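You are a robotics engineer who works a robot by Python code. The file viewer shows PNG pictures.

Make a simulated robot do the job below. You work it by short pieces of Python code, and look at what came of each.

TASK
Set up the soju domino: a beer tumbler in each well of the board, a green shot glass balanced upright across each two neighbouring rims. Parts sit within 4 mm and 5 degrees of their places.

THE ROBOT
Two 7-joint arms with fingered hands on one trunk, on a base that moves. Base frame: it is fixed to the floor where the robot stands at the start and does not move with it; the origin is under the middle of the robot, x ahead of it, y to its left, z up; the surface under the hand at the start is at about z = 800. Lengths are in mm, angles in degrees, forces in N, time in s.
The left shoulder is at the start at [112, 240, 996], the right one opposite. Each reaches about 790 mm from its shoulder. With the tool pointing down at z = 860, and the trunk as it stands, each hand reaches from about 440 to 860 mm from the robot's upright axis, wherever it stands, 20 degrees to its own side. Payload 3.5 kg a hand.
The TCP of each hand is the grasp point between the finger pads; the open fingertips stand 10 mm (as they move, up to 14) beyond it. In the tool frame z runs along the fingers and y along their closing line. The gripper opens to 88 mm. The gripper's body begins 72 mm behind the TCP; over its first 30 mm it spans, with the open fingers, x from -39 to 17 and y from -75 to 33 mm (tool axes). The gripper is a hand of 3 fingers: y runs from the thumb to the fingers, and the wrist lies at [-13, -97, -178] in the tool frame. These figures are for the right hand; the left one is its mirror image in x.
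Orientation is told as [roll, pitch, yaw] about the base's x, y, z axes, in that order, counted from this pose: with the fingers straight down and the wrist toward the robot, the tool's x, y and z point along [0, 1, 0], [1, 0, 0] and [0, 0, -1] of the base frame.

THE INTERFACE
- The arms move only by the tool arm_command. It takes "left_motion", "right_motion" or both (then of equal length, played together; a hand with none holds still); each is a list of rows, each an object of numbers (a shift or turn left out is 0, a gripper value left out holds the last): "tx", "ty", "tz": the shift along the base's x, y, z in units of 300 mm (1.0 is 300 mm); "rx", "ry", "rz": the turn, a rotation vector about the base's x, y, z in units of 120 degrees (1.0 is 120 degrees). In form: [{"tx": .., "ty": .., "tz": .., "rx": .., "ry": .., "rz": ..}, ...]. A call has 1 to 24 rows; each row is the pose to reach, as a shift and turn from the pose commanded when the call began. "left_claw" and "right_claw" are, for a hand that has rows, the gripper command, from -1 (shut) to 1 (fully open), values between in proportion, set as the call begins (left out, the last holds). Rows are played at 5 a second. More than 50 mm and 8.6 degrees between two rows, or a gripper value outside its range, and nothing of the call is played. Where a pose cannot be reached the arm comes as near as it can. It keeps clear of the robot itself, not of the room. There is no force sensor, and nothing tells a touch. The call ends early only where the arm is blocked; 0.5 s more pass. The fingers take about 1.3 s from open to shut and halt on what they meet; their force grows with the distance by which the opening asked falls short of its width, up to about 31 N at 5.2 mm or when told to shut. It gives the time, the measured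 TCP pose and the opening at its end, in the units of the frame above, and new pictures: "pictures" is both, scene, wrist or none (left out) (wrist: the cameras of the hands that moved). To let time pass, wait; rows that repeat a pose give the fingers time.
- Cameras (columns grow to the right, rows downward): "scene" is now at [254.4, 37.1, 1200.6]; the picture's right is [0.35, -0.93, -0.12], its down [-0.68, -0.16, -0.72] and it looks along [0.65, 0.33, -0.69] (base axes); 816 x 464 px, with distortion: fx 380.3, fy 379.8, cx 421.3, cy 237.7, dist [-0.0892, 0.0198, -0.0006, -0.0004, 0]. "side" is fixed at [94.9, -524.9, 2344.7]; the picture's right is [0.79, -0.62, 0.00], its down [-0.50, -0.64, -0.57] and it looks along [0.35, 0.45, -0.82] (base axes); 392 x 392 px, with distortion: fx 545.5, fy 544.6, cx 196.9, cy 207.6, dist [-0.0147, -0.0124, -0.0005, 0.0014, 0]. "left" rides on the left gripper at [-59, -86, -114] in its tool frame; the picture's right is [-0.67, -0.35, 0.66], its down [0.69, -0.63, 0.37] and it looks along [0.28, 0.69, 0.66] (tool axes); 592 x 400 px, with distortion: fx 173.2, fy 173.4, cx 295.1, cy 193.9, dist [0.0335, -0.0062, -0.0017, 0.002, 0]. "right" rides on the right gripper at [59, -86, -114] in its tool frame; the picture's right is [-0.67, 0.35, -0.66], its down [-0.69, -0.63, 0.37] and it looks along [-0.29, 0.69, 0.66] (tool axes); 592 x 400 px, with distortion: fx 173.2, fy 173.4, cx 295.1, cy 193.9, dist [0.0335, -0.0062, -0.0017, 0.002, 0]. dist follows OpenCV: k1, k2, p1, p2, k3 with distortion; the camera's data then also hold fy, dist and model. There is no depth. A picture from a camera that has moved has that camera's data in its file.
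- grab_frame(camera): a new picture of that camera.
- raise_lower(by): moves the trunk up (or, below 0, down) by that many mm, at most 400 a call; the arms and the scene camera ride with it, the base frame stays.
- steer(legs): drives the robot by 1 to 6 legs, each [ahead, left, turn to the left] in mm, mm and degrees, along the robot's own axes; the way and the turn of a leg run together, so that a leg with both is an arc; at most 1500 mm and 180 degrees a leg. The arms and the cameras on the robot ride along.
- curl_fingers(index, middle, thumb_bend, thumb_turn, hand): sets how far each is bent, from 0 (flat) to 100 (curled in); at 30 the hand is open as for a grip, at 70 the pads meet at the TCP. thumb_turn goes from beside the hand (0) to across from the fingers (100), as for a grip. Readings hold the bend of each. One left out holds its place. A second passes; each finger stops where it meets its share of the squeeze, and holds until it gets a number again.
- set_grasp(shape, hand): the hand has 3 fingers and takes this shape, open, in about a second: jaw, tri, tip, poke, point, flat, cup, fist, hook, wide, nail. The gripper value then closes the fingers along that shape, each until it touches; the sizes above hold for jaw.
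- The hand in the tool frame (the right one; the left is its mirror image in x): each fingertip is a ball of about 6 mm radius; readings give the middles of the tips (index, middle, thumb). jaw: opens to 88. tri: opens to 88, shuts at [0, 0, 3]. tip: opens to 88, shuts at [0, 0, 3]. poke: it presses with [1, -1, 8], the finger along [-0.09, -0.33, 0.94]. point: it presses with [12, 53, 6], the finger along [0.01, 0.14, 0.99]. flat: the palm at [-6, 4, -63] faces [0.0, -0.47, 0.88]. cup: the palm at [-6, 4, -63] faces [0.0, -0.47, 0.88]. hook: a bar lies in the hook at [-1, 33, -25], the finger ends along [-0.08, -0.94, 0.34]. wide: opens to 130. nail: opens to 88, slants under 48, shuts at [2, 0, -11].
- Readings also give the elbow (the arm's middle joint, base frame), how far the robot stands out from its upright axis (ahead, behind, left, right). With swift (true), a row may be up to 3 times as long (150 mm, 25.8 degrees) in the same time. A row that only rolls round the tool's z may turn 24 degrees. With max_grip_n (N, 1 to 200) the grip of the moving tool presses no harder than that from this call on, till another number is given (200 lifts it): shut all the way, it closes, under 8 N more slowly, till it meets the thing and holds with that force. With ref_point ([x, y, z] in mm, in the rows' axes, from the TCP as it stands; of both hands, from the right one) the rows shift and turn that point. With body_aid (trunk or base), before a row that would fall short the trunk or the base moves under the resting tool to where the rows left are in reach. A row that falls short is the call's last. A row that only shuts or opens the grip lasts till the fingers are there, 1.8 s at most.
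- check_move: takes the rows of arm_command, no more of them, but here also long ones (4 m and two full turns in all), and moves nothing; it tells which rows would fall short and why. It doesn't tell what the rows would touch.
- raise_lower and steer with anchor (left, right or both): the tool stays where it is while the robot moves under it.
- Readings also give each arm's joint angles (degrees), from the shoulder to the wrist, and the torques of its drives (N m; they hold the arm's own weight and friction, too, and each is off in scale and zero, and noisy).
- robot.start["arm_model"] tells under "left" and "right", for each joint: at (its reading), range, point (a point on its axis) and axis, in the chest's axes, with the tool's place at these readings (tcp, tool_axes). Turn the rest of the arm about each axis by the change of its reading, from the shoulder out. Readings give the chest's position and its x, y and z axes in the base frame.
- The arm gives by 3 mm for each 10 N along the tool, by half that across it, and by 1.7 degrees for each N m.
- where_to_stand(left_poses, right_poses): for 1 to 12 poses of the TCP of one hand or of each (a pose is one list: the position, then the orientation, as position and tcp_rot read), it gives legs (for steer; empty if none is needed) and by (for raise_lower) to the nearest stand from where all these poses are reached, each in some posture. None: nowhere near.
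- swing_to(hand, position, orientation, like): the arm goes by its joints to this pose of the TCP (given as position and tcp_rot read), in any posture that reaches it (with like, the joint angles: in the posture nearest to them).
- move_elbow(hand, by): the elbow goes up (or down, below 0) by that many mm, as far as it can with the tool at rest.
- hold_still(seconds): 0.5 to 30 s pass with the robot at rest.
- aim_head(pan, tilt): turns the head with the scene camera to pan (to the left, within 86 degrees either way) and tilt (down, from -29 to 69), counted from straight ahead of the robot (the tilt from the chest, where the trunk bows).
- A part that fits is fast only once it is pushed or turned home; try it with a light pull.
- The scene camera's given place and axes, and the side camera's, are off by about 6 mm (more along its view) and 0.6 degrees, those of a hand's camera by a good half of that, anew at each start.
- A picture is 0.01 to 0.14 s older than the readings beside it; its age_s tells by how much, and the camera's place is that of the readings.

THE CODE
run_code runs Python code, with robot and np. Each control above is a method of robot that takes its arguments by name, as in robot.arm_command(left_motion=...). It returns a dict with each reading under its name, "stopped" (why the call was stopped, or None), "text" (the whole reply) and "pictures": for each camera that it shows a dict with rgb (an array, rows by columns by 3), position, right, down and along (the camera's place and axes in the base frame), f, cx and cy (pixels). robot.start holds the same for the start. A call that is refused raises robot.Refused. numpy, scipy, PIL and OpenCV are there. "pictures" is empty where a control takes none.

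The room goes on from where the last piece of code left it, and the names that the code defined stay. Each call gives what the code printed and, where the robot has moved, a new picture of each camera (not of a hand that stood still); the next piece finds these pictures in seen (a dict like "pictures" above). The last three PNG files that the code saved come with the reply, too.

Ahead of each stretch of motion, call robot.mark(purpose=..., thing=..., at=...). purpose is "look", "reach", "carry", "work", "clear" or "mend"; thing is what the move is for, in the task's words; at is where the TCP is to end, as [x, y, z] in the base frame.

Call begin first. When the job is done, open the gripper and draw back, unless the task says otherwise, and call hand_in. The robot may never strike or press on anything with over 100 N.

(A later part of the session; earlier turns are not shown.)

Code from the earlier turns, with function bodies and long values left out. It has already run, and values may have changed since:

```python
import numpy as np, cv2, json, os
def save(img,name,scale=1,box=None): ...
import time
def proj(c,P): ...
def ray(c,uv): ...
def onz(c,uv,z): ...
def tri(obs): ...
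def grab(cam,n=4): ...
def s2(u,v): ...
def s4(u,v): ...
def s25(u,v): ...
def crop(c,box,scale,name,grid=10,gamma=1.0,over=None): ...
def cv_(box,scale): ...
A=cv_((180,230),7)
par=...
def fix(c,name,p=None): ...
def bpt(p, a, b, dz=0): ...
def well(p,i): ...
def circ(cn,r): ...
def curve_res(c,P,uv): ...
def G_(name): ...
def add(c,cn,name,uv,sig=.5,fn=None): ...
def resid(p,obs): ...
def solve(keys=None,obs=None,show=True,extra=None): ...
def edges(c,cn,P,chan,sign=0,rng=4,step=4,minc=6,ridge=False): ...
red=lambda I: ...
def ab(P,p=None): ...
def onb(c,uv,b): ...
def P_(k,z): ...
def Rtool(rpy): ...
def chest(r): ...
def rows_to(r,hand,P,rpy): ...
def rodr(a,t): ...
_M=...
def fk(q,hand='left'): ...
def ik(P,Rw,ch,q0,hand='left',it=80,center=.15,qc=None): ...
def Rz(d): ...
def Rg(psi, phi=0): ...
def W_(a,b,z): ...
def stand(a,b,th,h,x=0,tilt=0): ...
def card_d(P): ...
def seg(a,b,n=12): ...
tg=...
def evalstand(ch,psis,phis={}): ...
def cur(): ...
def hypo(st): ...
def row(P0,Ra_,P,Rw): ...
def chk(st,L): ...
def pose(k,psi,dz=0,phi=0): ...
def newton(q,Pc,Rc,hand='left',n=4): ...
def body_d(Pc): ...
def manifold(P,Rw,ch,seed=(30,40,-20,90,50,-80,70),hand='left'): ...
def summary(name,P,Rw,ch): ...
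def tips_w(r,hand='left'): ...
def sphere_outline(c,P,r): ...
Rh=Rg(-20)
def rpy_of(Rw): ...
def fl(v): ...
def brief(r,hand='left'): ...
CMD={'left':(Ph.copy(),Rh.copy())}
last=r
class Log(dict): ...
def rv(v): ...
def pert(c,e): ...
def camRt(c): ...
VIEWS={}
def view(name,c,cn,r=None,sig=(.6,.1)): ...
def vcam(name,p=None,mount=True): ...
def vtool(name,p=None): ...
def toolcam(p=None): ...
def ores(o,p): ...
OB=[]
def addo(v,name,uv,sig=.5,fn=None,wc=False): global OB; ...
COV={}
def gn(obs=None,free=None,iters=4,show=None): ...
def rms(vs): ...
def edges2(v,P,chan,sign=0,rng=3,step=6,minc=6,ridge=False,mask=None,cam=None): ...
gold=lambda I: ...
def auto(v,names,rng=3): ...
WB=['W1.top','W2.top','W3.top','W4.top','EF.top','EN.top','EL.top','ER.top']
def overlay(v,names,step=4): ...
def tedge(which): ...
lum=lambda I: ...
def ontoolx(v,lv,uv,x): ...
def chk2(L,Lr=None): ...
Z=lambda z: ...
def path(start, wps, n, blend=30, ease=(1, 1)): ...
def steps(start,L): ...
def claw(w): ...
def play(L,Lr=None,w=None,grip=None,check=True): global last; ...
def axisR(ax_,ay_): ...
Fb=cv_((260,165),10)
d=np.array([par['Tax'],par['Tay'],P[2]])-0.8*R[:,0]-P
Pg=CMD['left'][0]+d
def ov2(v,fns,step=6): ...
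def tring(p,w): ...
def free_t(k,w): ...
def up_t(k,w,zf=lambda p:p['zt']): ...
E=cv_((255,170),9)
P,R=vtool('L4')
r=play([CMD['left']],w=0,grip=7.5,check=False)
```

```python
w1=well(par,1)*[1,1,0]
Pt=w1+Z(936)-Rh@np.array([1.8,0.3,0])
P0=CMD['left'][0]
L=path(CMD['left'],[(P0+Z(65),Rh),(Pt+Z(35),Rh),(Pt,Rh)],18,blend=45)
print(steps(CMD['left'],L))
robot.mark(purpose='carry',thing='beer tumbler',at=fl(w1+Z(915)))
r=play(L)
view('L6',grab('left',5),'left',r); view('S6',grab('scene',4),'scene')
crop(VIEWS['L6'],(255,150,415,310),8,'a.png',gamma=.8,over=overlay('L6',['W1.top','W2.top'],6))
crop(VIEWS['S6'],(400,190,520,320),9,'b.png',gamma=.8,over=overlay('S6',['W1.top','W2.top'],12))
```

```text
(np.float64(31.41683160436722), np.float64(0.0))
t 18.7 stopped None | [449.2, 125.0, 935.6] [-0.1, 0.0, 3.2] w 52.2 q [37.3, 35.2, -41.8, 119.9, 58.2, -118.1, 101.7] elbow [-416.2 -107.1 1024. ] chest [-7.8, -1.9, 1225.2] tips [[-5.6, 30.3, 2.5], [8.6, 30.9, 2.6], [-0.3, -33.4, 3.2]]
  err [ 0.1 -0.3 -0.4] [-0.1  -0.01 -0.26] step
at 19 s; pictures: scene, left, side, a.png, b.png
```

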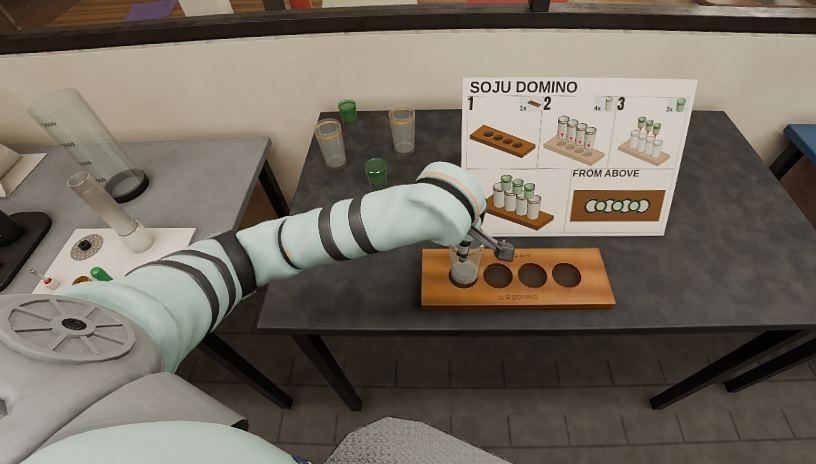

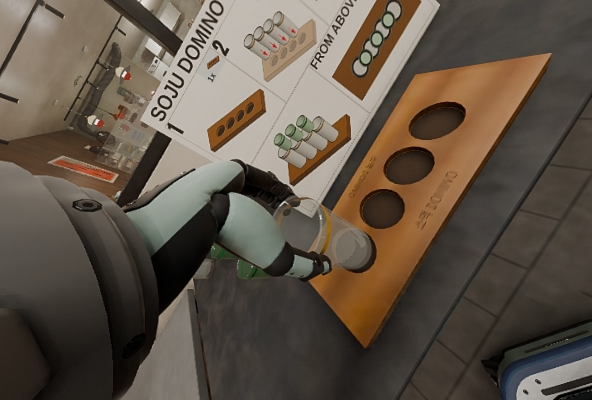

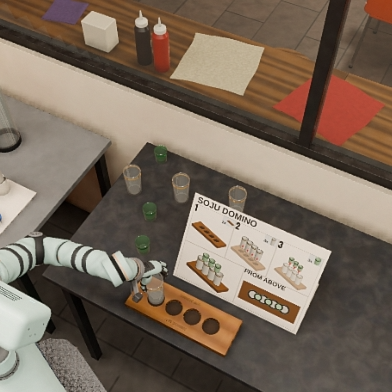

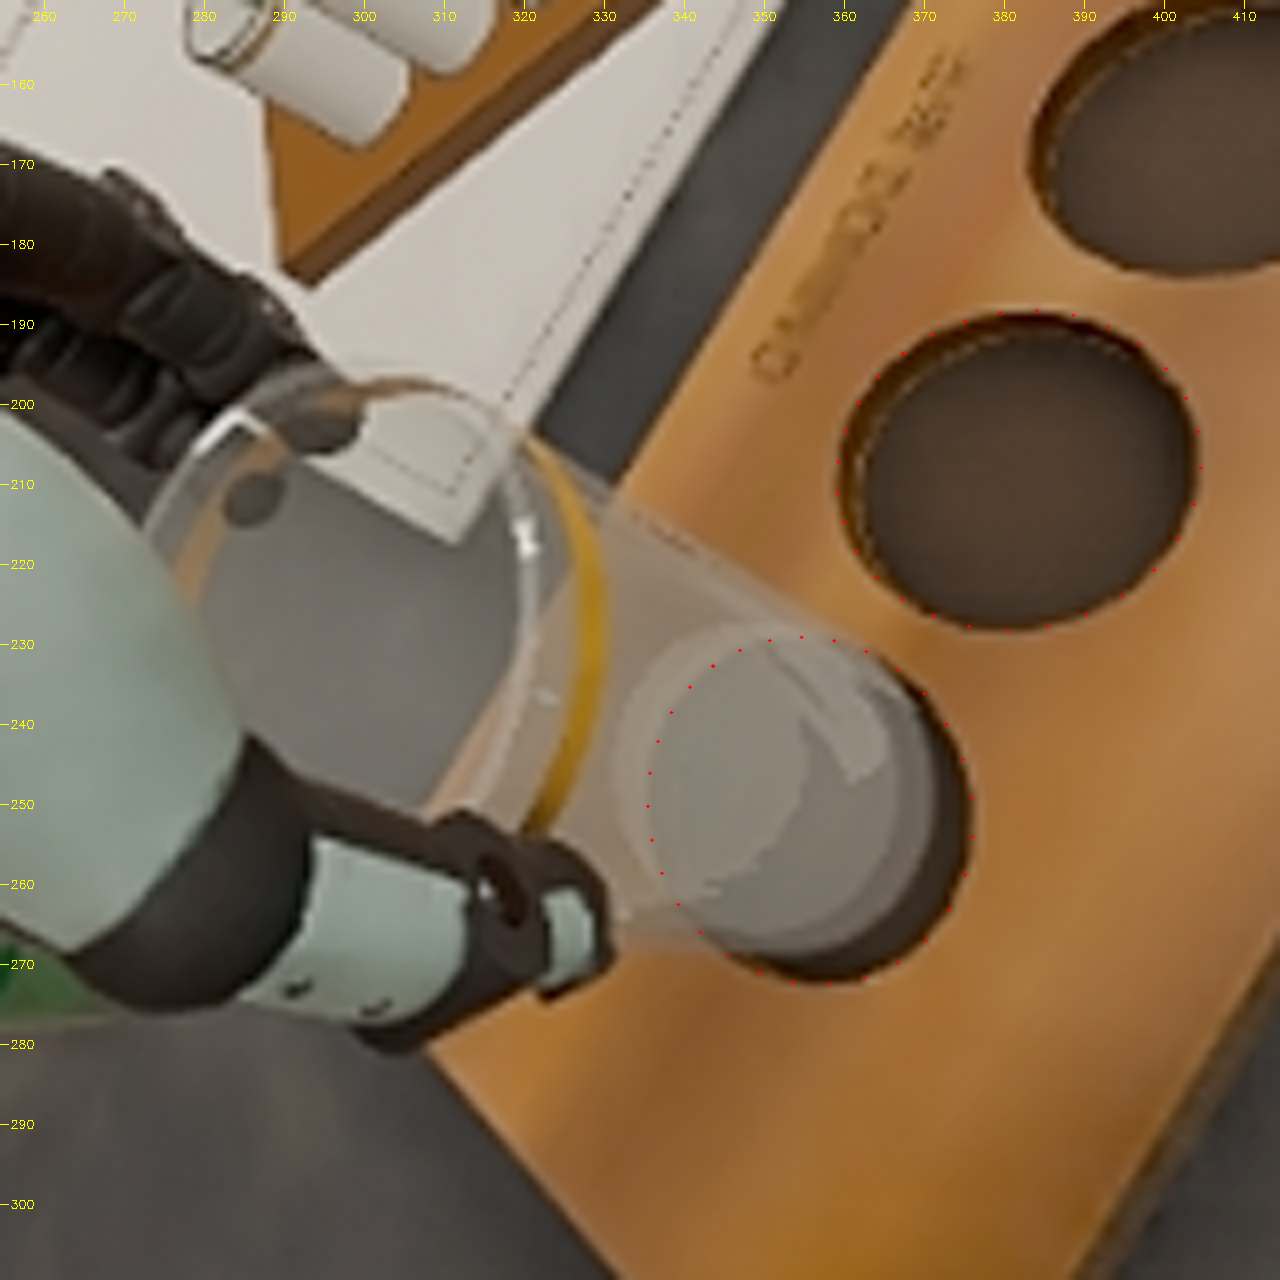

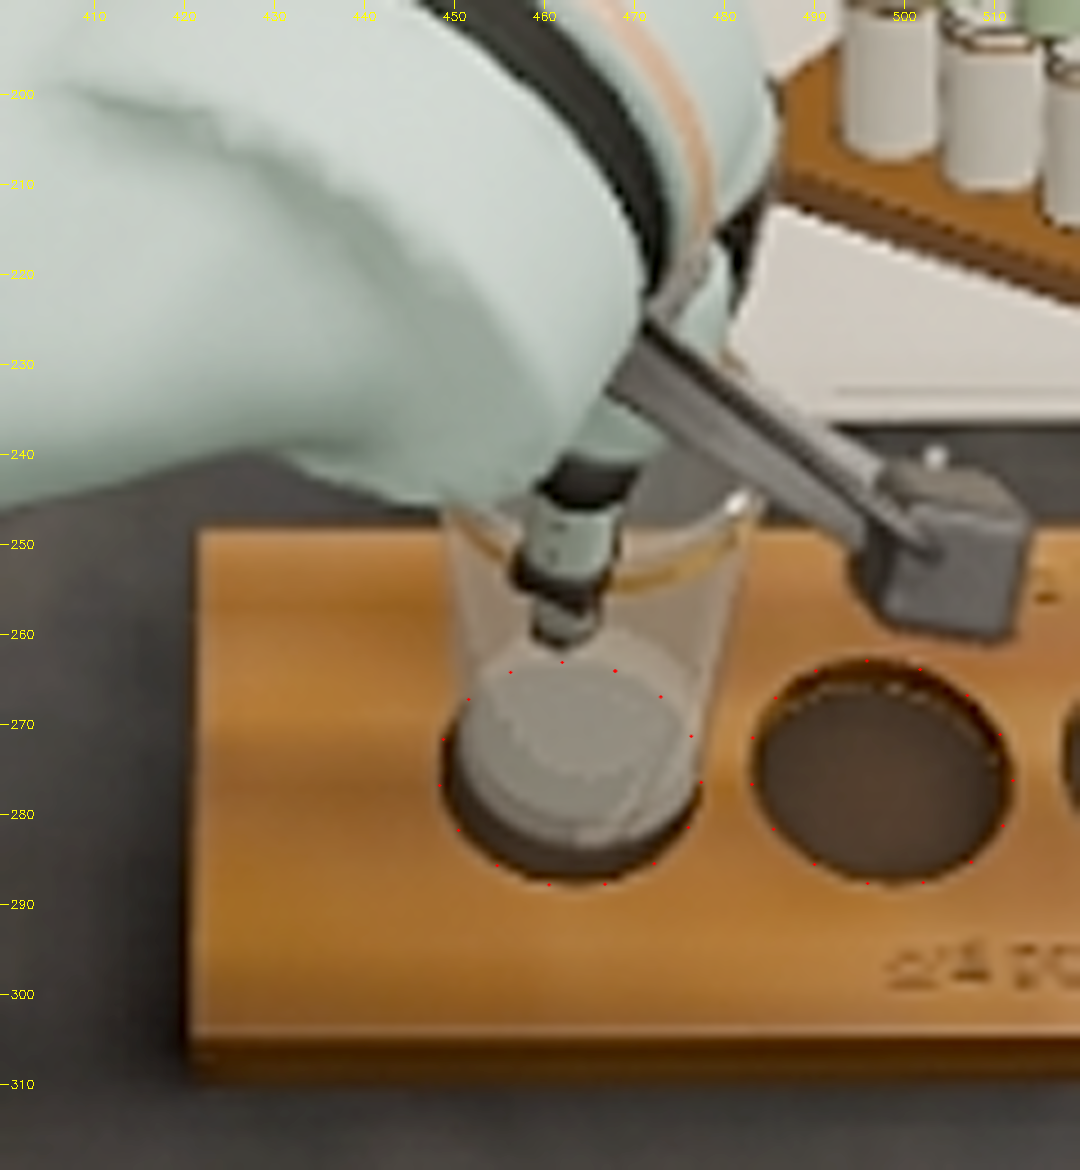

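```python
def held(k,v,guess_tool):
    P,R=vtool(v); b=P+R@np.array(guess_tool)
    par.update({k+'x':b[0],k+'y':b[1],k+'z':b[2],k+'ax':0.,k+'ay':0.})
def report(k,v,target,Hh=None):
    Hh=Hh or par['H']
    P,R=vtool(v); b=np.array([par[k+a] for a in 'xyz']); ax_=axisR(par[k+'ax'],par[k+'ay'])[:,2]
    print('tool',P.round(1),'base',b.round(1),'in tool',((b-P)@R).round(1),'top in tool',((b+Hh*ax_-P)@R).round(1),'lean',round(par[k+'ax'],2),round(par[k+'ay'],2),'target-base',(target-b).round(1),'sig',[round(COV[k+a],1) for a in ['x','y','z','ax','ay']])
held('H1','L6',[1.8,.3,100.4])
E=cv_((255,150),8); Fb=cv_((400,190),9)
addo('L6','H1.rim',E([160,512,222,428,290,378,524,535,528,620,512,710,482,790]),.6,free_t('H1','rim'))
addo('L6','H1.band',E([187,585,215,515,262,452,345,395,405,383,545,455,580,540,594,630,580,730,545,815]),.5,free_t('H1','band'))
addo('L6','H1.base',E([880,668,918,720,934,795,918,865,875,922,820,951,760,955]),.5,free_t('H1','base'))
addo('L6','H1.floor',E([885,730,899,790,885,855,845,910,785,938]),.5,free_t('H1','floor'))
addo('S6','H1.band',Fb([470,525,500,552,635,585,680,573,720,548]),.5,free_t('H1','band'))
addo('S6','H1.base',Fb([460,745,475,792,520,832,580,849,640,838,682,805]),.5,free_t('H1','base'))
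for it,rng in enumerate([3,1.5]):
    auto('L6',['W2.top','W3.top','W4.top','EN.top','ER.top'],rng); auto('S6',['W3.top','W4.top','EN.top','EL.top','ER.top','T2.band','T3.band'],rng)
    addo('L6','W1.top',E([925,695,958,745,973,810,955,890,900,958,830,984,765,975]),.5); addo('S6','W1.top',Fb([442,770,462,835,520,875,580,883,650,863,695,815]),.5)
    gn(show=(lambda k:k[0] not in 'vcsGT' or k[:3]=='vL6') if it else None)
rms(['L6','S6']); report('H1','L6',well(par,1))
```

```text
cost 351 2279 H 109.89±0.5; H1ax -0.80±0.2; H1ay -1.22±0.2; H1x 449.32±0.8; H1y 125.31±0.6; H1z 836.96±1.0; L 340.18±0.5; Rb 24.37±0.2; Rt 28.88±0.1; W 120.07±0.2; bth 20.52±0.6; bx 486.99±0.8; by 40.41±0.6; byaw 23.44±0.1; bz 824.34±0.6; dw 9.32±0.4; h 55.36±0.7; hb 100.43±0.5; hi 8.26±0.9; left0 -1.24±0.3; left1 0.94±0.3; left2 1.61±0.6; left3 0.31±0.1; left4 0.18±0.1; left5 -0.01±0.1; pitch 63.01±0.1; rb 29.38±0.1; rbo 19.41±0.6; ri 22.48±0.4; right0 1.28±1.2; right1 -2.43±1.1; right2 -0.78±1.1; right3 0.07±0.1; right4 0.04±0.1; right5 0.17±0.1; rt 22.93±0.1; rtip 5.88±0.2; rw 26.59±0.1; taF 550.53±1.4; taL -465.20±0.7; taN -93.91±0.9; taY -0.07±0.1; vL6_0 -0.13±0.4; vL6_1 -0.12±0.4; vL6_2 -0.35±0.4; vL6_3 0.03±0.1; vL6_4 0.04±0.1; vL6_5 0.02±0.1; zt 800.70±0.7
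L6 H1.rim 7 0.49 | L6 H1.band 10 0.35 | L6 H1.base 7 0.26 | L6 H1.floor 5 0.28 | S6 H1.band 5 0.17 | S6 H1.base 6 0.09 | L6 W2.top 20 0.13 | L6 W3.top 20 0.16 | L6 W4.top 20 0.19 | L6 EN.top 10 0.15 | L6 ER.top 10 0.15 | S6 W3.top 20 0.14 | S6 W4.top 20 0.11 | S6 EN.top 10 0.10 | S6 EL.top 10 0.12 | S6 ER.top 10 0.08 | S6 T2.band 20 0.13 | S6 T3.band 20 0.16 | L6 W1.top 7 0.21 | S6 W1.top 6 0.25
tool [449.5 124.8 936.7] base [449.3 125.3 837. ] in tool [ 0.8 -0.1 99.7] top in tool [  2.1  -2.4 -10.2] lean -0.8 -1.22 target-base [  0.1   1.8 -12.6] sig [np.float64(0.8), np.float64(0.6), np.float64(1.0), np.float64(0.2), np.float64(0.2)]
at 19 s; pictures: none, as the robot has not moved
```

```python
def seat(k,v,target,n=6,via=.3,upright=1.0):
    # command that brings the held thing's base to target, upright
    P,R=vtool(v); b=np.array([par[k+a] for a in 'xyz'])
    dR=axisR(par[k+'ax']*upright,par[k+'ay']*upright).T
    Pn=target+dR@(P-b); Pc=CMD['left'][0]+(Pn-P); Rc=dR@CMD['left'][1]
    dz=b[2]-target[2]
    return path(CMD['left'],[(Pc+Z(dz*(1-via)),Rc),(Pc,Rc)],n,blend=3)
tgt=well(par,1)-Z(10.0)
L=seat('H1','L6',tgt,n=7); print([ (p-L[-1][0]).round(1).tolist() for p,_ in L])
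r=play(L)
view('L7',grab('left',5),'left',r); view('S7',grab('scene',4),'scene')
print(r['left_joint torques'])
def inwell(i,w): 
    def f(p):
        z,r_=tring(p,w); return circ(well(p,i)+[0,0,z-p['dw']],r_)
    return f
crop(VIEWS['L7'],(255,150,415,310),8,'a.png',gamma=.8,over=ov2('L7',[G_('W1.top'),inwell(1,'rim'),inwell(1,'band'),inwell(1,'floor')],9))
crop(VIEWS['S7'],(420,220,510,310),10,'b.png',gamma=.8,over=ov2('S7',[G_('W1.top'),inwell(1,'band')],15))
```

```text
[[-1.8, -0.4, 21.6], [-0.7, -0.1, 18.1], [-0.0, -0.0, 13.8], [0.0, 0.0, 9.3], [0.0, 0.0, 4.8], [0.0, 0.0, 1.1], [0.0, 0.0, 0.0]]
t 20.3 stopped None | [450.2, 125.0, 914.5] [1.0, 1.0, 3.3] w 52.4 q [36.6, 34.7, -43.7, 116.9, 55.2, -114.9, 99.8] elbow [-410.9 -112.7 1019.3] chest [-7.9, -2.0, 1225.2] tips [[-5.6, 30.3, 2.5], [8.6, 30.9, 2.6], [-0.3, -33.4, 3.2]]
  err [-1.1 -0.7  1.2] [ 0.14 -0.16 -0.17] step 
[9.29, 2.14, 3.75, 3.7, -0.1, -0.2, 0.05]
at 20 s; pictures: scene, left, side, a.png, b.png
```

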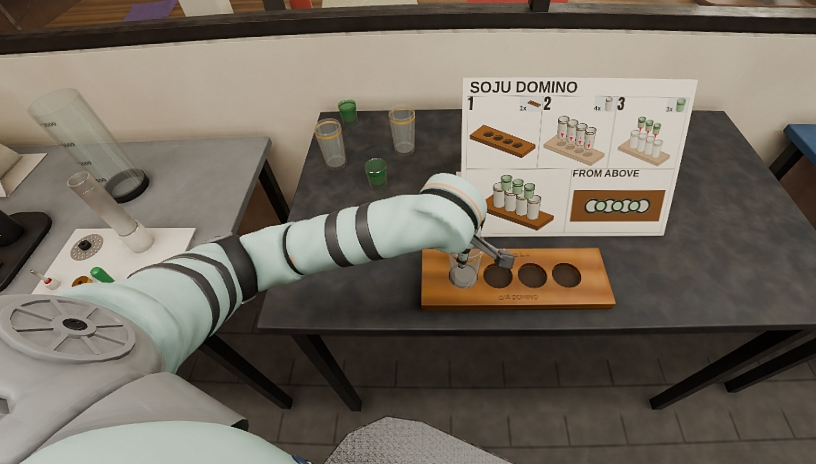

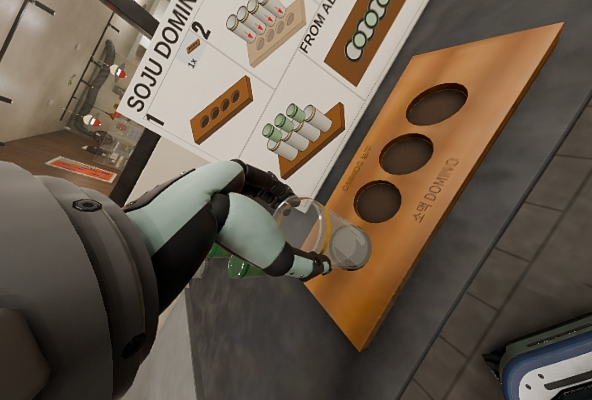

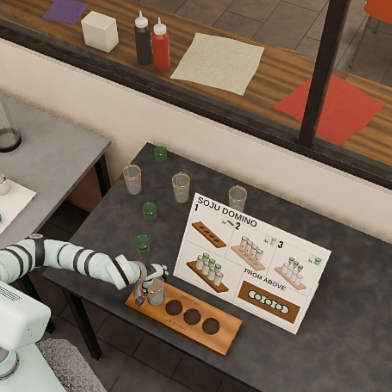

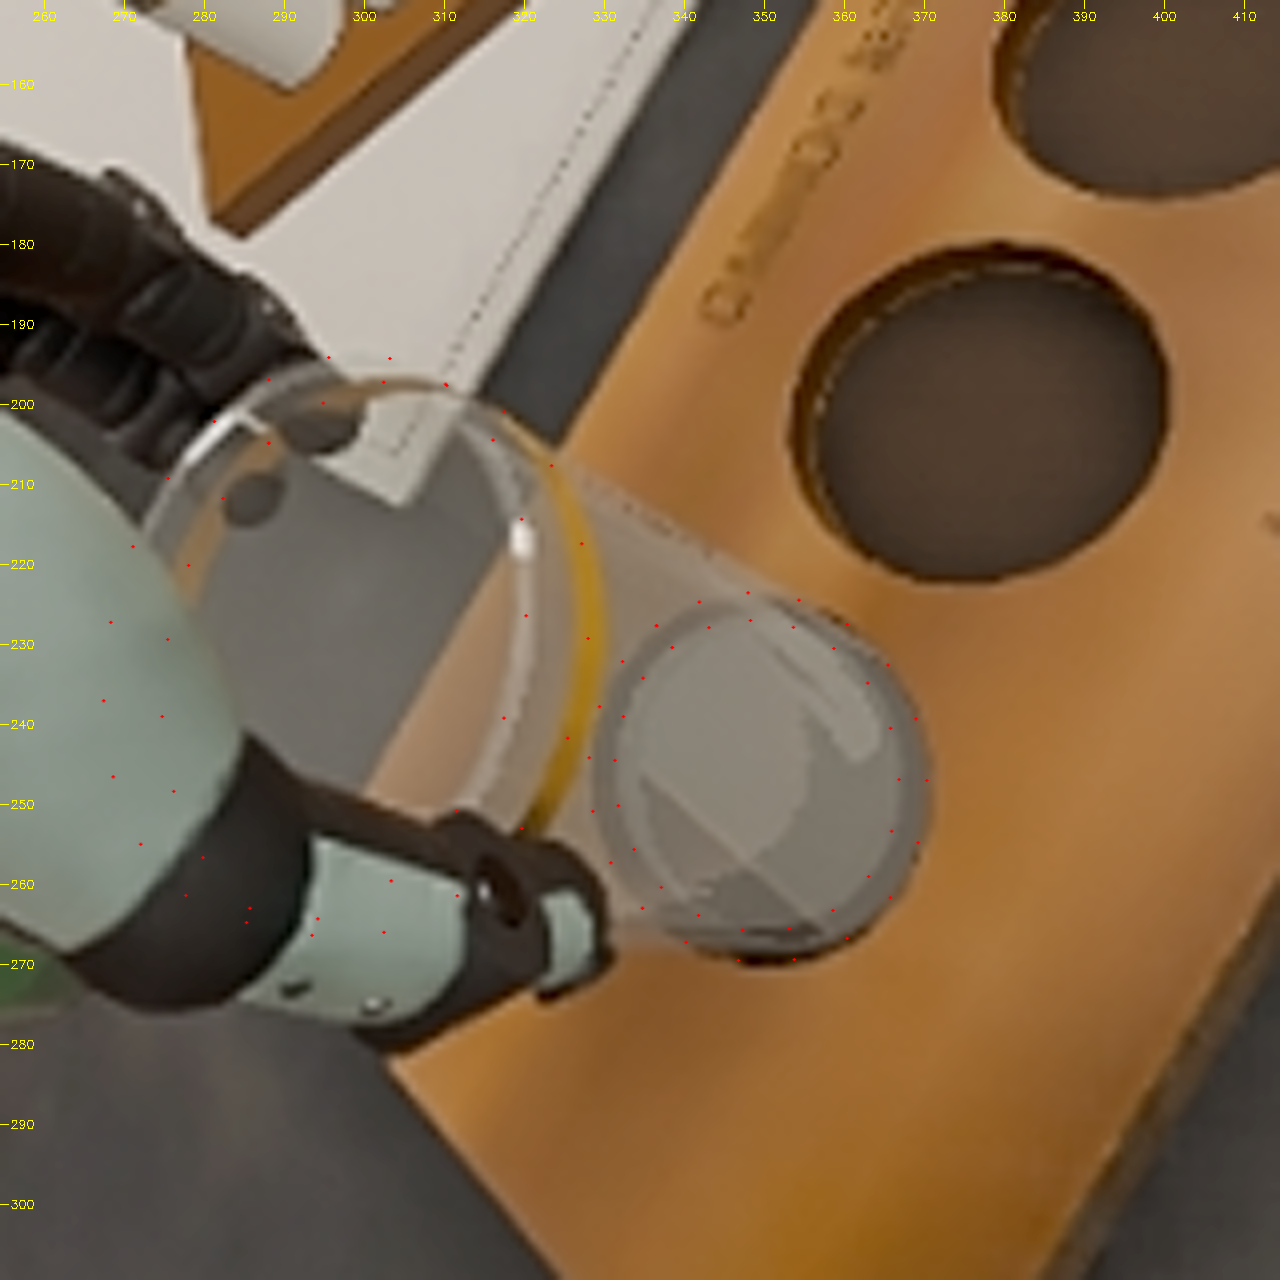

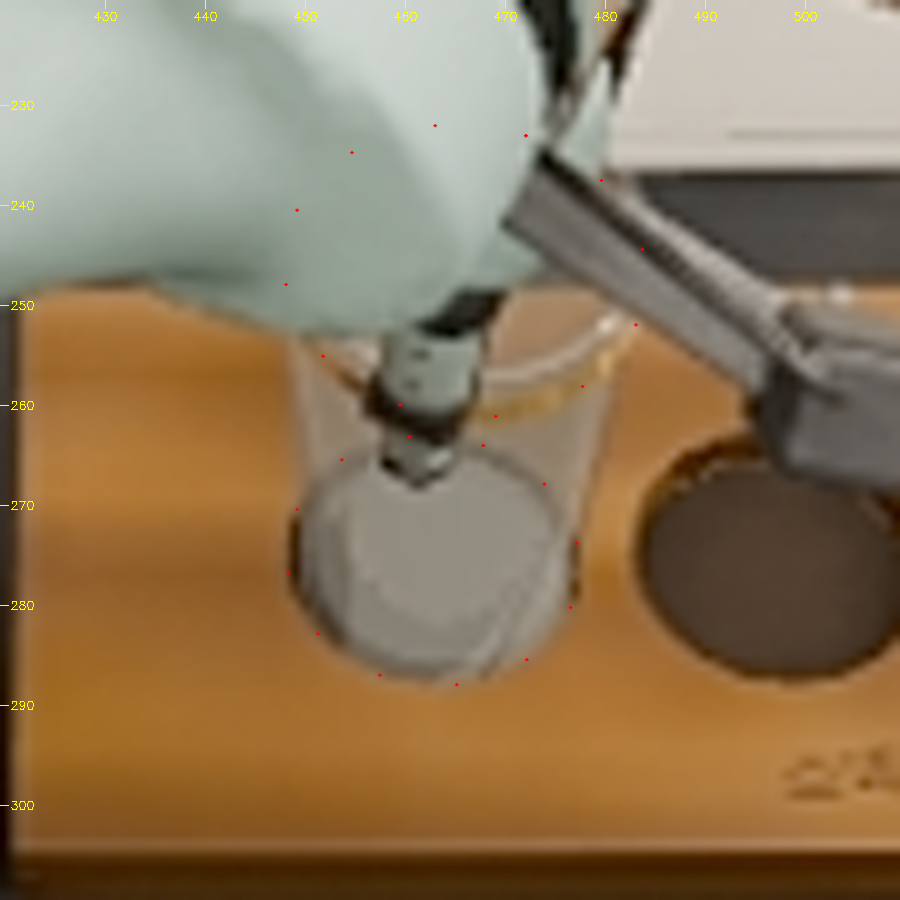

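```python
def sim(q,L,ch,center=0.0,Wt=None):
    cp,cR=ch; q=np.array(q,float); out=[]; rg=_M['left'][5]; Wt=np.ones(7) if Wt is None else np.array(Wt,float)
    for P,Rw in L:
        Pc=cR.T@(P-cp); Rc=cR.T@Rw
        for k in range(4):
            p,R,pt,ax=fk(q); e=np.r_[Pc-p,200*cv2.Rodrigues(Rc@R.T)[0].ravel()]
            J=np.r_[np.cross(ax,p-pt).T,200*ax.T]
            dq=np.degrees((Wt[:,None]*J.T)@np.linalg.solve(J@(Wt[:,None]*J.T)+30*np.eye(6),e))
            if k==0 and center:
                nv=np.linalg.svd(J)[2][-1]; u=(q-rg.mean(1))/((rg[:,1]-rg[:,0])/2); dq+=center*nv*(nv@(-u**3*60))
            q=q+dq
        out.append((q.copy(),fk(q)[2]@cR.T+cp,np.linalg.norm(e)))
    return out
ch=chest(last)
Pa=np.array([419.7,385,990]);Pb=np.array([421.4,386.2,901.5]);Pc_=np.array([421.8,439,901.5])
for c_ in [0,.05,.2]:
    q=[5.2,67.7,1.3,123.3,76.4,-88.0,62.5]
    o=sim(q,path((Pa,Rh),[(Pb,Rh)],10),ch,c_); print(c_,o[-1][0].round(),'true [1.5 56.9 -5.1 116.2 60.3 -77.6 53.4]')
    o=sim([-1.7,60.8,-0.6,109.7,65.5,-69.9,43.3],path((Pc_,Rh),[(Pc_+Z(65),Rh),(Pt+Z(35),Rh),(Pt,Rh)],18,blend=45),ch,c_); print(c_,o[-1][0].round(),'true [37.3 35.2 -41.8 119.9 58.2 -118.1 101.7]')
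# things on the neighbouring table
print('big cylinder top',ab(tri([(vcam('S1'),np.array([46,279.])),(vcam('S2'),np.array([54,104.]))])[0]),'foot',ab(tri([(vcam('S1'),np.array([99,362.])),(vcam('S3'),np.array([126,186.])),(vcam('D0'),np.array([6,140.]))])[0]))
print('tube top',[ab(onz(vcam('S1'),[50,362],z))[0] for z in (850,900,950)],'foot',ab(onz(vcam('S1'),[92,430],740)))
print('other table corner',ab(tri([(vcam('S2'),np.array([196.,341])),(vcam('D3'),np.array([8,264.]))])[0]))
```

```text
0 [  2.  57.  -5. 115.  61. -77.  52.] true [1.5 56.9 -5.1 116.2 60.3 -77.6 53.4]
0 [  37.   35.  -42.  119.   58. -117.  101.] true [37.3 35.2 -41.8 119.9 58.2 -118.1 101.7]
0.05 [  2.  58.  -6. 115.  61. -76.  53.] true [1.5 56.9 -5.1 116.2 60.3 -77.6 53.4]
0.05 [  38.   36.  -43.  119.   58. -117.  102.] true [37.3 35.2 -41.8 119.9 58.2 -118.1 101.7]
0.2 [  2.  61.  -9. 115.  60. -73.  55.] true [1.5 56.9 -5.1 116.2 60.3 -77.6 53.4]
0.2 [  41.   39.  -47.  119.   60. -115.  105.] true [37.3 35.2 -41.8 119.9 58.2 -118.1 101.7]
big cylinder top [[-1171.8   479.6   908. ]] foot [[-996.6  340.4  733.2]]
tube top [array([-976.3,  231. ,  850. ]), array([-907.6,  183.8,  900. ]), array([-838.9,  136.6,  950. ])] foot [[-860.2  138.6  740. ]]
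other table corner [[-656.3  -78.2  677.1]]
at 20 s; pictures: none, as the robot has not moved
```

```python
for k in ['T2','T3','T4','G1','G2','G3']:
    q_=ab([par[k+'x'],par[k+'y'],0])[0]; tg[k]=(q_[0],q_[1],901.5 if k[0]=='T' else 847)
print(tg)
def PP(a,b,z,psi,phi=0): return (W_(a,b,z),Rg(psi,phi))
HS=[((13,-97,-178),52),((13,-64,-134),48),((-59,-86,-114),28),((10,-20,-90),35),((2,25,-65),22),((2,40,-25),18),((2,46,0),14),((0,-35,-45),18),((0,-46,0),9)]
def evalpath(q,L,ch,heldH=0,cups=()):
    o=sim(q,L,ch); rg=_M['left'][5]; m=dict(mg=1e9,err=0,card=1e9,hand=1e9,body=1e9,cup=1e9,elz=1e9,wall=1e9)
    for (qq,pw,e),(P,Rw) in zip(o,L):
        g=np.minimum(qq-rg[:,0],rg[:,1]-qq)
        if g.min()<m['mg']: m['mg']=g.min(); m['j']=g.argmin()+1
        m['err']=max(m['err'],e); arm=np.r_[seg(pw[1],pw[3],8)[3:],seg(pw[3],pw[4],4),seg(pw[4],pw[5],6)]
        m['card']=min(m['card'],card_d(arm).min()-50); m['elz']=min(m['elz'],pw[3][2])
        m['body']=min(m['body'],body_d((arm[1:]-ch[0])@ch[1]).min()-50)
        hs=np.array([P+Rw@h for h,_ in HS]); hr=np.array([r_ for _,r_ in HS])
        if heldH: hs=np.r_[hs,[P-Z(z) for z in np.linspace(0,heldH-20,4)]]; hr=np.r_[hr,[32]*4]
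        m['hand']=min(m['hand'],(card_d(hs)-hr).min()); m['wall']=min(m['wall'],(575-ab(hs)[:,1]-hr).min())
        A_=ab(arm)
        for (a,b,zt_) in cups:
            d=np.hypot(np.maximum(np.hypot(A_[:,0]-a,A_[:,1]-b)-30,0),np.maximum(A_[:,2]-zt_,0))-55; m['cup']=min(m['cup'],d.min())
    return o[-1][0],{k:int(round(v)) for k,v in m.items()},ab(o[-1][1][3])[0].round()
def plan(st,psiW=-25,psi4=-20,phi4=25,psi3=0,psiS=-30,q0=None,start=None,verbose=True,phiG=0):
    ch=stand(*st,216.3,-8.2,3.8); q=np.array(q0); cur_=start; res=[]
    cups={k:(tg[k][0],tg[k][1],911 if k[0]=='T' else 856) for k in ['T2','T3','T4','G1','G2','G3']}; cups['W1']=(-94.5,0,925)
    def go(name,wps,H=0,n=14):
        nonlocal q,cur_
        L=path(cur_,wps,n,blend=50); q,m,el=evalpath(q,L,ch,H,list(cups.values())); cur_=wps[-1]; res.append((name,m))
        if verbose: print(f'{name:7s}',q.round().astype(int),el.astype(int),' '.join(f'{k}{v}' for k,v in m.items()))
    a,b,z=tg['T2']; go('toT2',[PP(a,b,990,-15),PP(a,b,z,-15)])
    go('T2>W2',[PP(a,b,1045,-15),PP(-110,110,1045,psiW),PP(-27,0,1045,psiW),PP(-31.5,0,915,psiW)],100,20); cups['T2']=(-31.5,0,925)
    a,b,z=tg['T3']; go('toT3',[PP(-31.5,0,990,psiW),PP(-200,120,1000,-20),PP(a,b,990,-20),PP(a,b,z,-20)])
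    go('T3>W3',[PP(a,b,1000,-20),PP(-210,150,1045,-20),PP(-90,70,1045,psiW),PP(35,0,1045,psiW),PP(31.5,0,915,psiW)],100,20); cups['T3']=(31.5,0,925)
    a,b,z=tg['T4']; go('toT4',[PP(31.5,0,1000,psiW),PP(-190,130,1020,psi4,phi4),PP(-200,380,1000,psi4,phi4),PP(a,b,975,psi4,phi4),PP(a,b,z,psi4,phi4)],0,20)
    go('T4>W4',[PP(a,b,960,psi4,phi4),PP(-200,400,1000,psi4,phi4),PP(-210,150,1045,psi4,phi4),PP(-90,70,1045,psiW,phi4),PP(98,0,1045,psiW,phi4),PP(94.5,0,915,psiW,phi4)],100,24); cups['T4']=(94.5,0,925)
    a,b,z=tg['G3']; go('toG3',[PP(94.5,0,1000,psiW,phi4),PP(-190,130,1000,psi3,phiG),PP(a,b,930,psi3,phiG),PP(a,b,z,psi3,phiG)],0,20)
    go('G3>S3',[PP(a,b,930,psi3,phiG),PP(-200,150,1010,-15,phiG),PP(-80,70,1010,psiS,phiG),PP(63,0,1010,psiS,phiG),PP(63,0,971,psiS,phiG)],46,20); cups['G3']=(63,0,980)
    a,b,z=tg['G2']; go('toG2',[PP(63,0,1030,psiS,phiG),PP(-150,120,1020,-20),PP(a,b,930,-20),PP(a,b,z,-20)])
    go('G2>S2',[PP(a,b,1000,-20),PP(-110,100,1010,psiS),PP(0,0,1010,psiS),PP(0,0,971,psiS)],46); cups['G2']=(0,0,980)
    a,b,z=tg['G1']; go('toG1',[PP(0,0,1030,psiS),PP(-120,110,1020,-25),PP(a,b,930,-25),PP(a,b,z,-25)])
    go('G1>S1',[PP(a,b,980,-25),PP(-110,90,1010,psiS),PP(-63,0,1010,psiS),PP(-63,0,971,psiS)],46)
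    return res
def carry_pose(P,Rw,stA,stB):
    Ra_=Rz(par['byaw']+stA[2]); Rb_=Rz(par['byaw']+stB[2])
    return Rb_@Ra_.T@(P-W_(stA[0],stA[1],0))+W_(stB[0],stB[1],0),Rb_@Ra_.T@Rw
x,y,hd=last['robot x, y, heading']; stA=(*ab([x,y,0])[0][:2],hd-par['byaw']); print(stA)
for stF in [(-270,-340,-55)]:
    # draw back at A to the pose that becomes the hover over T2 at F
    hov=PP(tg['T2'][0],tg['T2'][1],1000,-15); hA=carry_pose(*hov,stF,stA); print('hover at A',ab(hA[0]),rpy_of(hA[1]))
    L=path(CMD['left'],[(CMD['left'][0]+Z(80),Rh),hA],14)
    q,m,el=evalpath(last['left_joint angles'],L,chest(last)); print(q.round(),m,el)
    plan(stF,q0=q,start=hov)
```

```text
{'T1': (-343, 77, 896), 'T2': (np.float64(-383.7), np.float64(333.1), 901.5), 'T3': (np.float64(-219.5), np.float64(380.7), 901.5), 'T4': (np.float64(-27.9), np.float64(421.5), 901.5), 'G1': (np.float64(-226.7), np.float64(138.9), 847), 'G2': (np.float64(-274.7), np.float64(262.5), 847), 'G3': (np.float64(-372.5), np.float64(498.8), 847), 'W1': (-94, 0, 908), 'W4': (94, 0, 908), 'S1': (-63, 0, 963), 'S3': (63, 0, 963), 'W2': (-31, 0, 908), 'W3': (31, 0, 908), 'S2': (0, 0, 963)}
(np.float64(-155.9), np.float64(-462.1), np.float64(-23.739190207413767))
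hover at A [[-602.4   54.3 1000. ]] [0.0, 0.0, 39.699999999999996]
[-25.  60.  40. 110.  76. -89.  59.] {'mg': 8, 'err': 0, 'card': 261, 'hand': 94, 'body': 115, 'cup': 1000000000, 'elz': 1025, 'wall': 463, 'j': 4} [-642. -315. 1107.]
toT2    [-22  50  30 105  61 -77  51] [-593   14 1055] mg33 err0 card277 hand226 body154 cup126 elz1055 wall183 j4
T2>W2   [  51   43  -67  126   80 -142  165] [-278  129 1086] mg-6 err0 card146 hand43 body134 cup107 elz1056 wall183 j7
toT3    [ 13  78 -24  89  63 -61  74] [-498  144 1154] mg-5 err0 card125 hand74 body129 cup112 elz1089 wall136 j7
T3>W3   [-59 194  42 105  86 -57 161] [-144  -16 1344] mg-47 err0 card125 hand61 body41 cup121 elz1156 wall136 j2
toT4    [-103  170   35   26   20   24  159] [-266  122 1188] mg-47 err5 card41 hand58 body43 cup124 elz1158 wall94 j2
T4>W4   [-148  212  -21  -79  -32   77  230] [-297  -65  980] mg-125 err13 card40 hand58 body20 cup73 elz980 wall94 j4
toG3    [-126  155   29   17   10   25  170] [-384  140 1151] mg-117 err4 card162 hand52 body21 cup75 elz981 wall16 j4
G3>S3   [-129  204  -36  -80  -38  118  207] [-246    9 1037] mg-119 err1 card180 hand57 body55 cup107 elz1037 wall16 j4
toG2    [-182  182   17  -85    2   63  185] [-506  -42 1005] mg-116 err0 card180 hand49 body57 cup108 elz1005 wall255 j4
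G2>S2   [-134  194  -42  -95  -36  125  210] [-295   47 1040] mg-116 err0 card180 hand36 body81 cup132 elz1007 wall255 j1
toG1    [-190  183   -5 -104  -15   68  208] [-542  -60 1021] mg-124 err0 card188 hand46 body81 cup125 elz1021 wall380 j1
G1>S1   [-141  185  -44 -109  -37  129  211] [-347   67 1043] mg-124 err0 card189 hand58 body99 cup130 elz1022 wall380 j1
at 20 s; pictures: none, as the robot has not moved
```

```python
def best(P,Rw,ch):
    M=manifold(P,Rw,ch); 
    f=lambda m:min(m['mg'],m['body']/2,m['card']/1.5,(m['el'][2]-950)/2,(100-m['q'][1]))
    M=[m for m in M if m['q'][3]>15 and m['q'][5]<0]
    if not M: return -99,None
    b=max(M,key=f); return f(b),b
def st_from(sa,th,b0=-340):
    ch=stand(0,b0,th,216.3,-8.2,3.8); sh=ab(ch[1]@[42.5,239,1.6]+ch[0])[0]; return (sa-sh[0],b0,th)
t0=time.time()
for th in [-35,-45]:
  for sa in [-370,-430]:
    st=st_from(sa,th); ch=stand(*st,216.3,-8.2,3.8); print('==',np.round(st),ab(ch[1]@[42.5,239,1.6]+ch[0]))
    for phi in [0,25,45]:
        o=[]
        for nm,(a,b,z),ps in [('T4',tg['T4'],[-40,-20,0,20]),('W4',(94.5,0,960),[-25]),('G3',tg['G3'],[0,30,55]),('S3',(63,0,990),[-25]),('W2',(-31,0,1000),[-25]),('S1',(-63,0,990),[-25])]:
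            v=[(best(*PP(a,b,z,p_,phi),ch),p_) for p_ in ps]; (s_,b_),p_=max(v,key=lambda x:x[0][0])
            o.append(f"{nm}:{s_:.0f}(psi{p_},J{b_['j'] if b_ else '-'})")
        print(' phi',phi,' '.join(o))
print(time.time()-t0)
```

```text
== [-194. -340.  -35.] [[-370.  -174.8 1223.8]]
 phi 0 T4:-99(psi-40,J-) W4:33(psi-25,J6) G3:-99(psi0,J-) S3:24(psi-25,J7) W2:-4(psi-25,J6) S1:-6(psi-25,J6)
 phi 25 T4:8(psi0,J4) W4:32(psi-25,J4) G3:22(psi55,J4) S3:23(psi-25,J4) W2:5(psi-25,J4) S1:0(psi-25,J4)
 phi 45 T4:36(psi0,J4) W4:28(psi-25,J4) G3:41(psi55,J4) S3:19(psi-25,J4) W2:3(psi-25,J4) S1:0(psi-25,J4)
== [-254. -340.  -35.] [[-430.  -174.8 1223.8]]
 phi 0 T4:-99(psi-40,J-) W4:35(psi-25,J7) G3:-99(psi0,J-) S3:34(psi-25,J6) W2:2(psi-25,J6) S1:1(psi-25,J6)
 phi 25 T4:-99(psi-40,J-) W4:41(psi-25,J2) G3:23(psi30,J4) S3:36(psi-25,J4) W2:16(psi-25,J4) S1:10(psi-25,J4)
 phi 45 T4:2(psi20,J4) W4:41(psi-25,J4) G3:39(psi55,J4) S3:31(psi-25,J4) W2:13(psi-25,J4) S1:8(psi-25,J4)
== [-225. -340.  -45.] [[-370.  -146.7 1223.8]]
 phi 0 T4:19(psi-40,J4) W4:27(psi-25,J7) G3:29(psi0,J4) S3:16(psi-25,J7) W2:-6(psi-25,J6) S1:-7(psi-25,J6)
 phi 25 T4:36(psi-20,J4) W4:30(psi-25,J4) G3:45(psi55,J4) S3:21(psi-25,J4) W2:2(psi-25,J4) S1:-2(psi-25,J4)
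 phi 45 T4:39(psi0,J4) W4:26(psi-25,J4) G3:45(psi30,J4) S3:17(psi-25,J4) W2:1(psi-25,J4) S1:-3(psi-25,J4)
== [-285. -340.  -45.] [[-430.  -146.7 1223.8]]
 phi 0 T4:-99(psi-40,J-) W4:37(psi-25,J2) G3:28(psi0,J4) S3:28(psi-25,J6) W2:1(psi-25,J6) S1:-0(psi-25,J6)
 phi 25 T4:10(psi0,J4) W4:42(psi-25,J7) G3:45(psi30,J4) S3:35(psi-25,J4) W2:14(psi-25,J4) S1:8(psi-25,J4)
 phi 45 T4:37(psi0,J4) W4:39(psi-25,J4) G3:47(psi30,J4) S3:29(psi-25,J4) W2:10(psi-25,J4) S1:6(psi-25,J4)
18.424294233322144
at 20 s; pictures: none, as the robot has not moved
```

```python
def score(m): return min(m['mg'],m['card']/1.5,m['hand']/1.2,m['body']/2,m['cup']/2,m['wall'],m['j2'],m['j4']) - 3*max(m['err']-1,0)
def evalpath(q,L,ch,heldH=0,cups=()):
    o=sim(q,L,ch); rg=_M['left'][5]
    Q=np.array([x[0] for x in o]); PW=np.array([x[1] for x in o]); g=np.minimum(Q-rg[:,0],rg[:,1]-Q); g4=g[:,3].copy(); g[:,3]=99
    m=dict(mg=g.min(),j=g.min(0).argmin()+1,j4=min((144-Q[:,3]).min()*2.5,Q[:,3].min()-15),j2=(105-Q[:,1]).min(),err=max(x[2] for x in o),elz=PW[:,3,2].min())
    s=np.linspace(0,1,5)[None,:,None]
    arm=np.concatenate([PW[:,1:2]+(.5+.5*s)*(PW[:,3:4]-PW[:,1:2]),PW[:,3:4]+s*(PW[:,4:5]-PW[:,3:4]),PW[:,4:5]+s*(PW[:,5:6]-PW[:,4:5])],1).reshape(-1,3)
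    m['card']=card_d(arm).min()-50; m['body']=body_d((arm-ch[0])@ch[1]).min()-50
    Hc=np.array([h for h,_ in HS],float); hr=np.array([r_ for _,r_ in HS])
    hs=np.concatenate([P+Hc@Rw.T for P,Rw in L]); hr=np.tile(hr,len(L))
    if heldH:
        ex=np.array([P-Z(z) for P,_ in L for z in np.linspace(0,heldH-10,4)]); hs=np.r_[hs,ex]; hr=np.r_[hr,[31]*len(ex)]
    m['hand']=(card_d(hs)-hr).min(); m['wall']=(585-ab(hs)[:,1]-hr).min(); A_=ab(arm); m['cup']=999
    for (a,b,zt_) in cups:
        d=np.hypot(np.maximum(np.hypot(A_[:,0]-a,A_[:,1]-b)-30,0),np.maximum(A_[:,2]-zt_,0))-55; m['cup']=min(m['cup'],d.min())
    return Q[-1],m,ab(PW[-1,3])[0].round()
def pm(m): return ' '.join(f'{k}={v:.0f}' for k,v in m.items())
chA=chest(last); qA=np.array(last['left_joint angles'])
for phi,psi in [(25,45),(30,30),(30,50),(40,40),(40,20)]:
    a,b,z=tg['T2']; up=(CMD['left'][0]+Z(70),Rh)
    L=path(CMD['left'],[up,PP(a+30,b-100,990,psi,phi),PP(a,b,965,psi,phi),PP(a,b,z,psi,phi)],20,50); q,m,el=evalpath(qA,L,chA); print(phi,psi,q.round(),el,pm(m))
    L=path(L[-1],[PP(a,b,980,psi,phi),PP(-140,100,1045,-10,phi),PP(-27,0,1045,-20,phi),PP(-31.5,0,915,-20,phi)],20,50); q,m,el=evalpath(q,L,chA,100); print('    ',q.round(),el,pm(m))
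```

```text
25 45 [ 44.  45. -18.  47.  38. -61.  97.] [-439.  -76. 1087.] mg=38 j=6 j4=32 j2=54 err=0 elz=1024 card=234 body=101 hand=92 wall=207 cup=999
     [ 31.  32. -38. 112.  47. -82.  91.] [-415. -136. 1004.] mg=55 j=2 j4=33 j2=54 err=0 elz=1004 card=231 body=95 hand=56 wall=207 cup=999
30 30 [ 41.  45. -10.  46.  51. -49.  67.] [-453.  -85. 1081.] mg=39 j=6 j4=31 j2=52 err=0 elz=1024 card=259 body=101 hand=92 wall=199 cup=999
     [ 28.  32. -35. 111.  47. -76.  88.] [-423. -148.  996.] mg=55 j=2 j4=31 j2=53 err=0 elz=996 card=225 body=94 hand=56 wall=199 cup=999
30 50 [ 42.  44. -17.  51.  33. -61. 107.] [-444.  -83. 1078.] mg=38 j=6 j4=36 j2=56 err=0 elz=1024 card=232 body=101 hand=92 wall=210 cup=999
     [ 29.  33. -37. 111.  47. -75.  89.] [-426. -142. 1001.] mg=56 j=2 j4=36 j2=53 err=0 elz=1001 card=225 body=97 hand=56 wall=210 cup=999
40 40 [ 35.  45.  -9.  53.  39. -43.  88.] [-465. -102. 1062.] mg=39 j=6 j4=38 j2=54 err=0 elz=1024 card=259 body=101 hand=92 wall=204 cup=999
     [ 24.  34. -33. 110.  48. -62.  83.] [-441. -160.  992.] mg=57 j=2 j4=38 j2=52 err=0 elz=992 card=215 body=96 hand=56 wall=204 cup=999
40 20 [ 42.  44.  -1.  35.  77. -43.  30.] [-449.  -82. 1082.] mg=40 j=6 j4=20 j2=52 err=0 elz=1024 card=259 body=101 hand=92 wall=195 cup=999
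     [ 23.  32. -31. 110.  48. -64.  82.] [-437. -166.  986.] mg=55 j=2 j4=21 j2=53 err=0 elz=986 card=215 body=93 hand=56 wall=195 cup=999
at 20 s; pictures: none, as the robot has not moved
```

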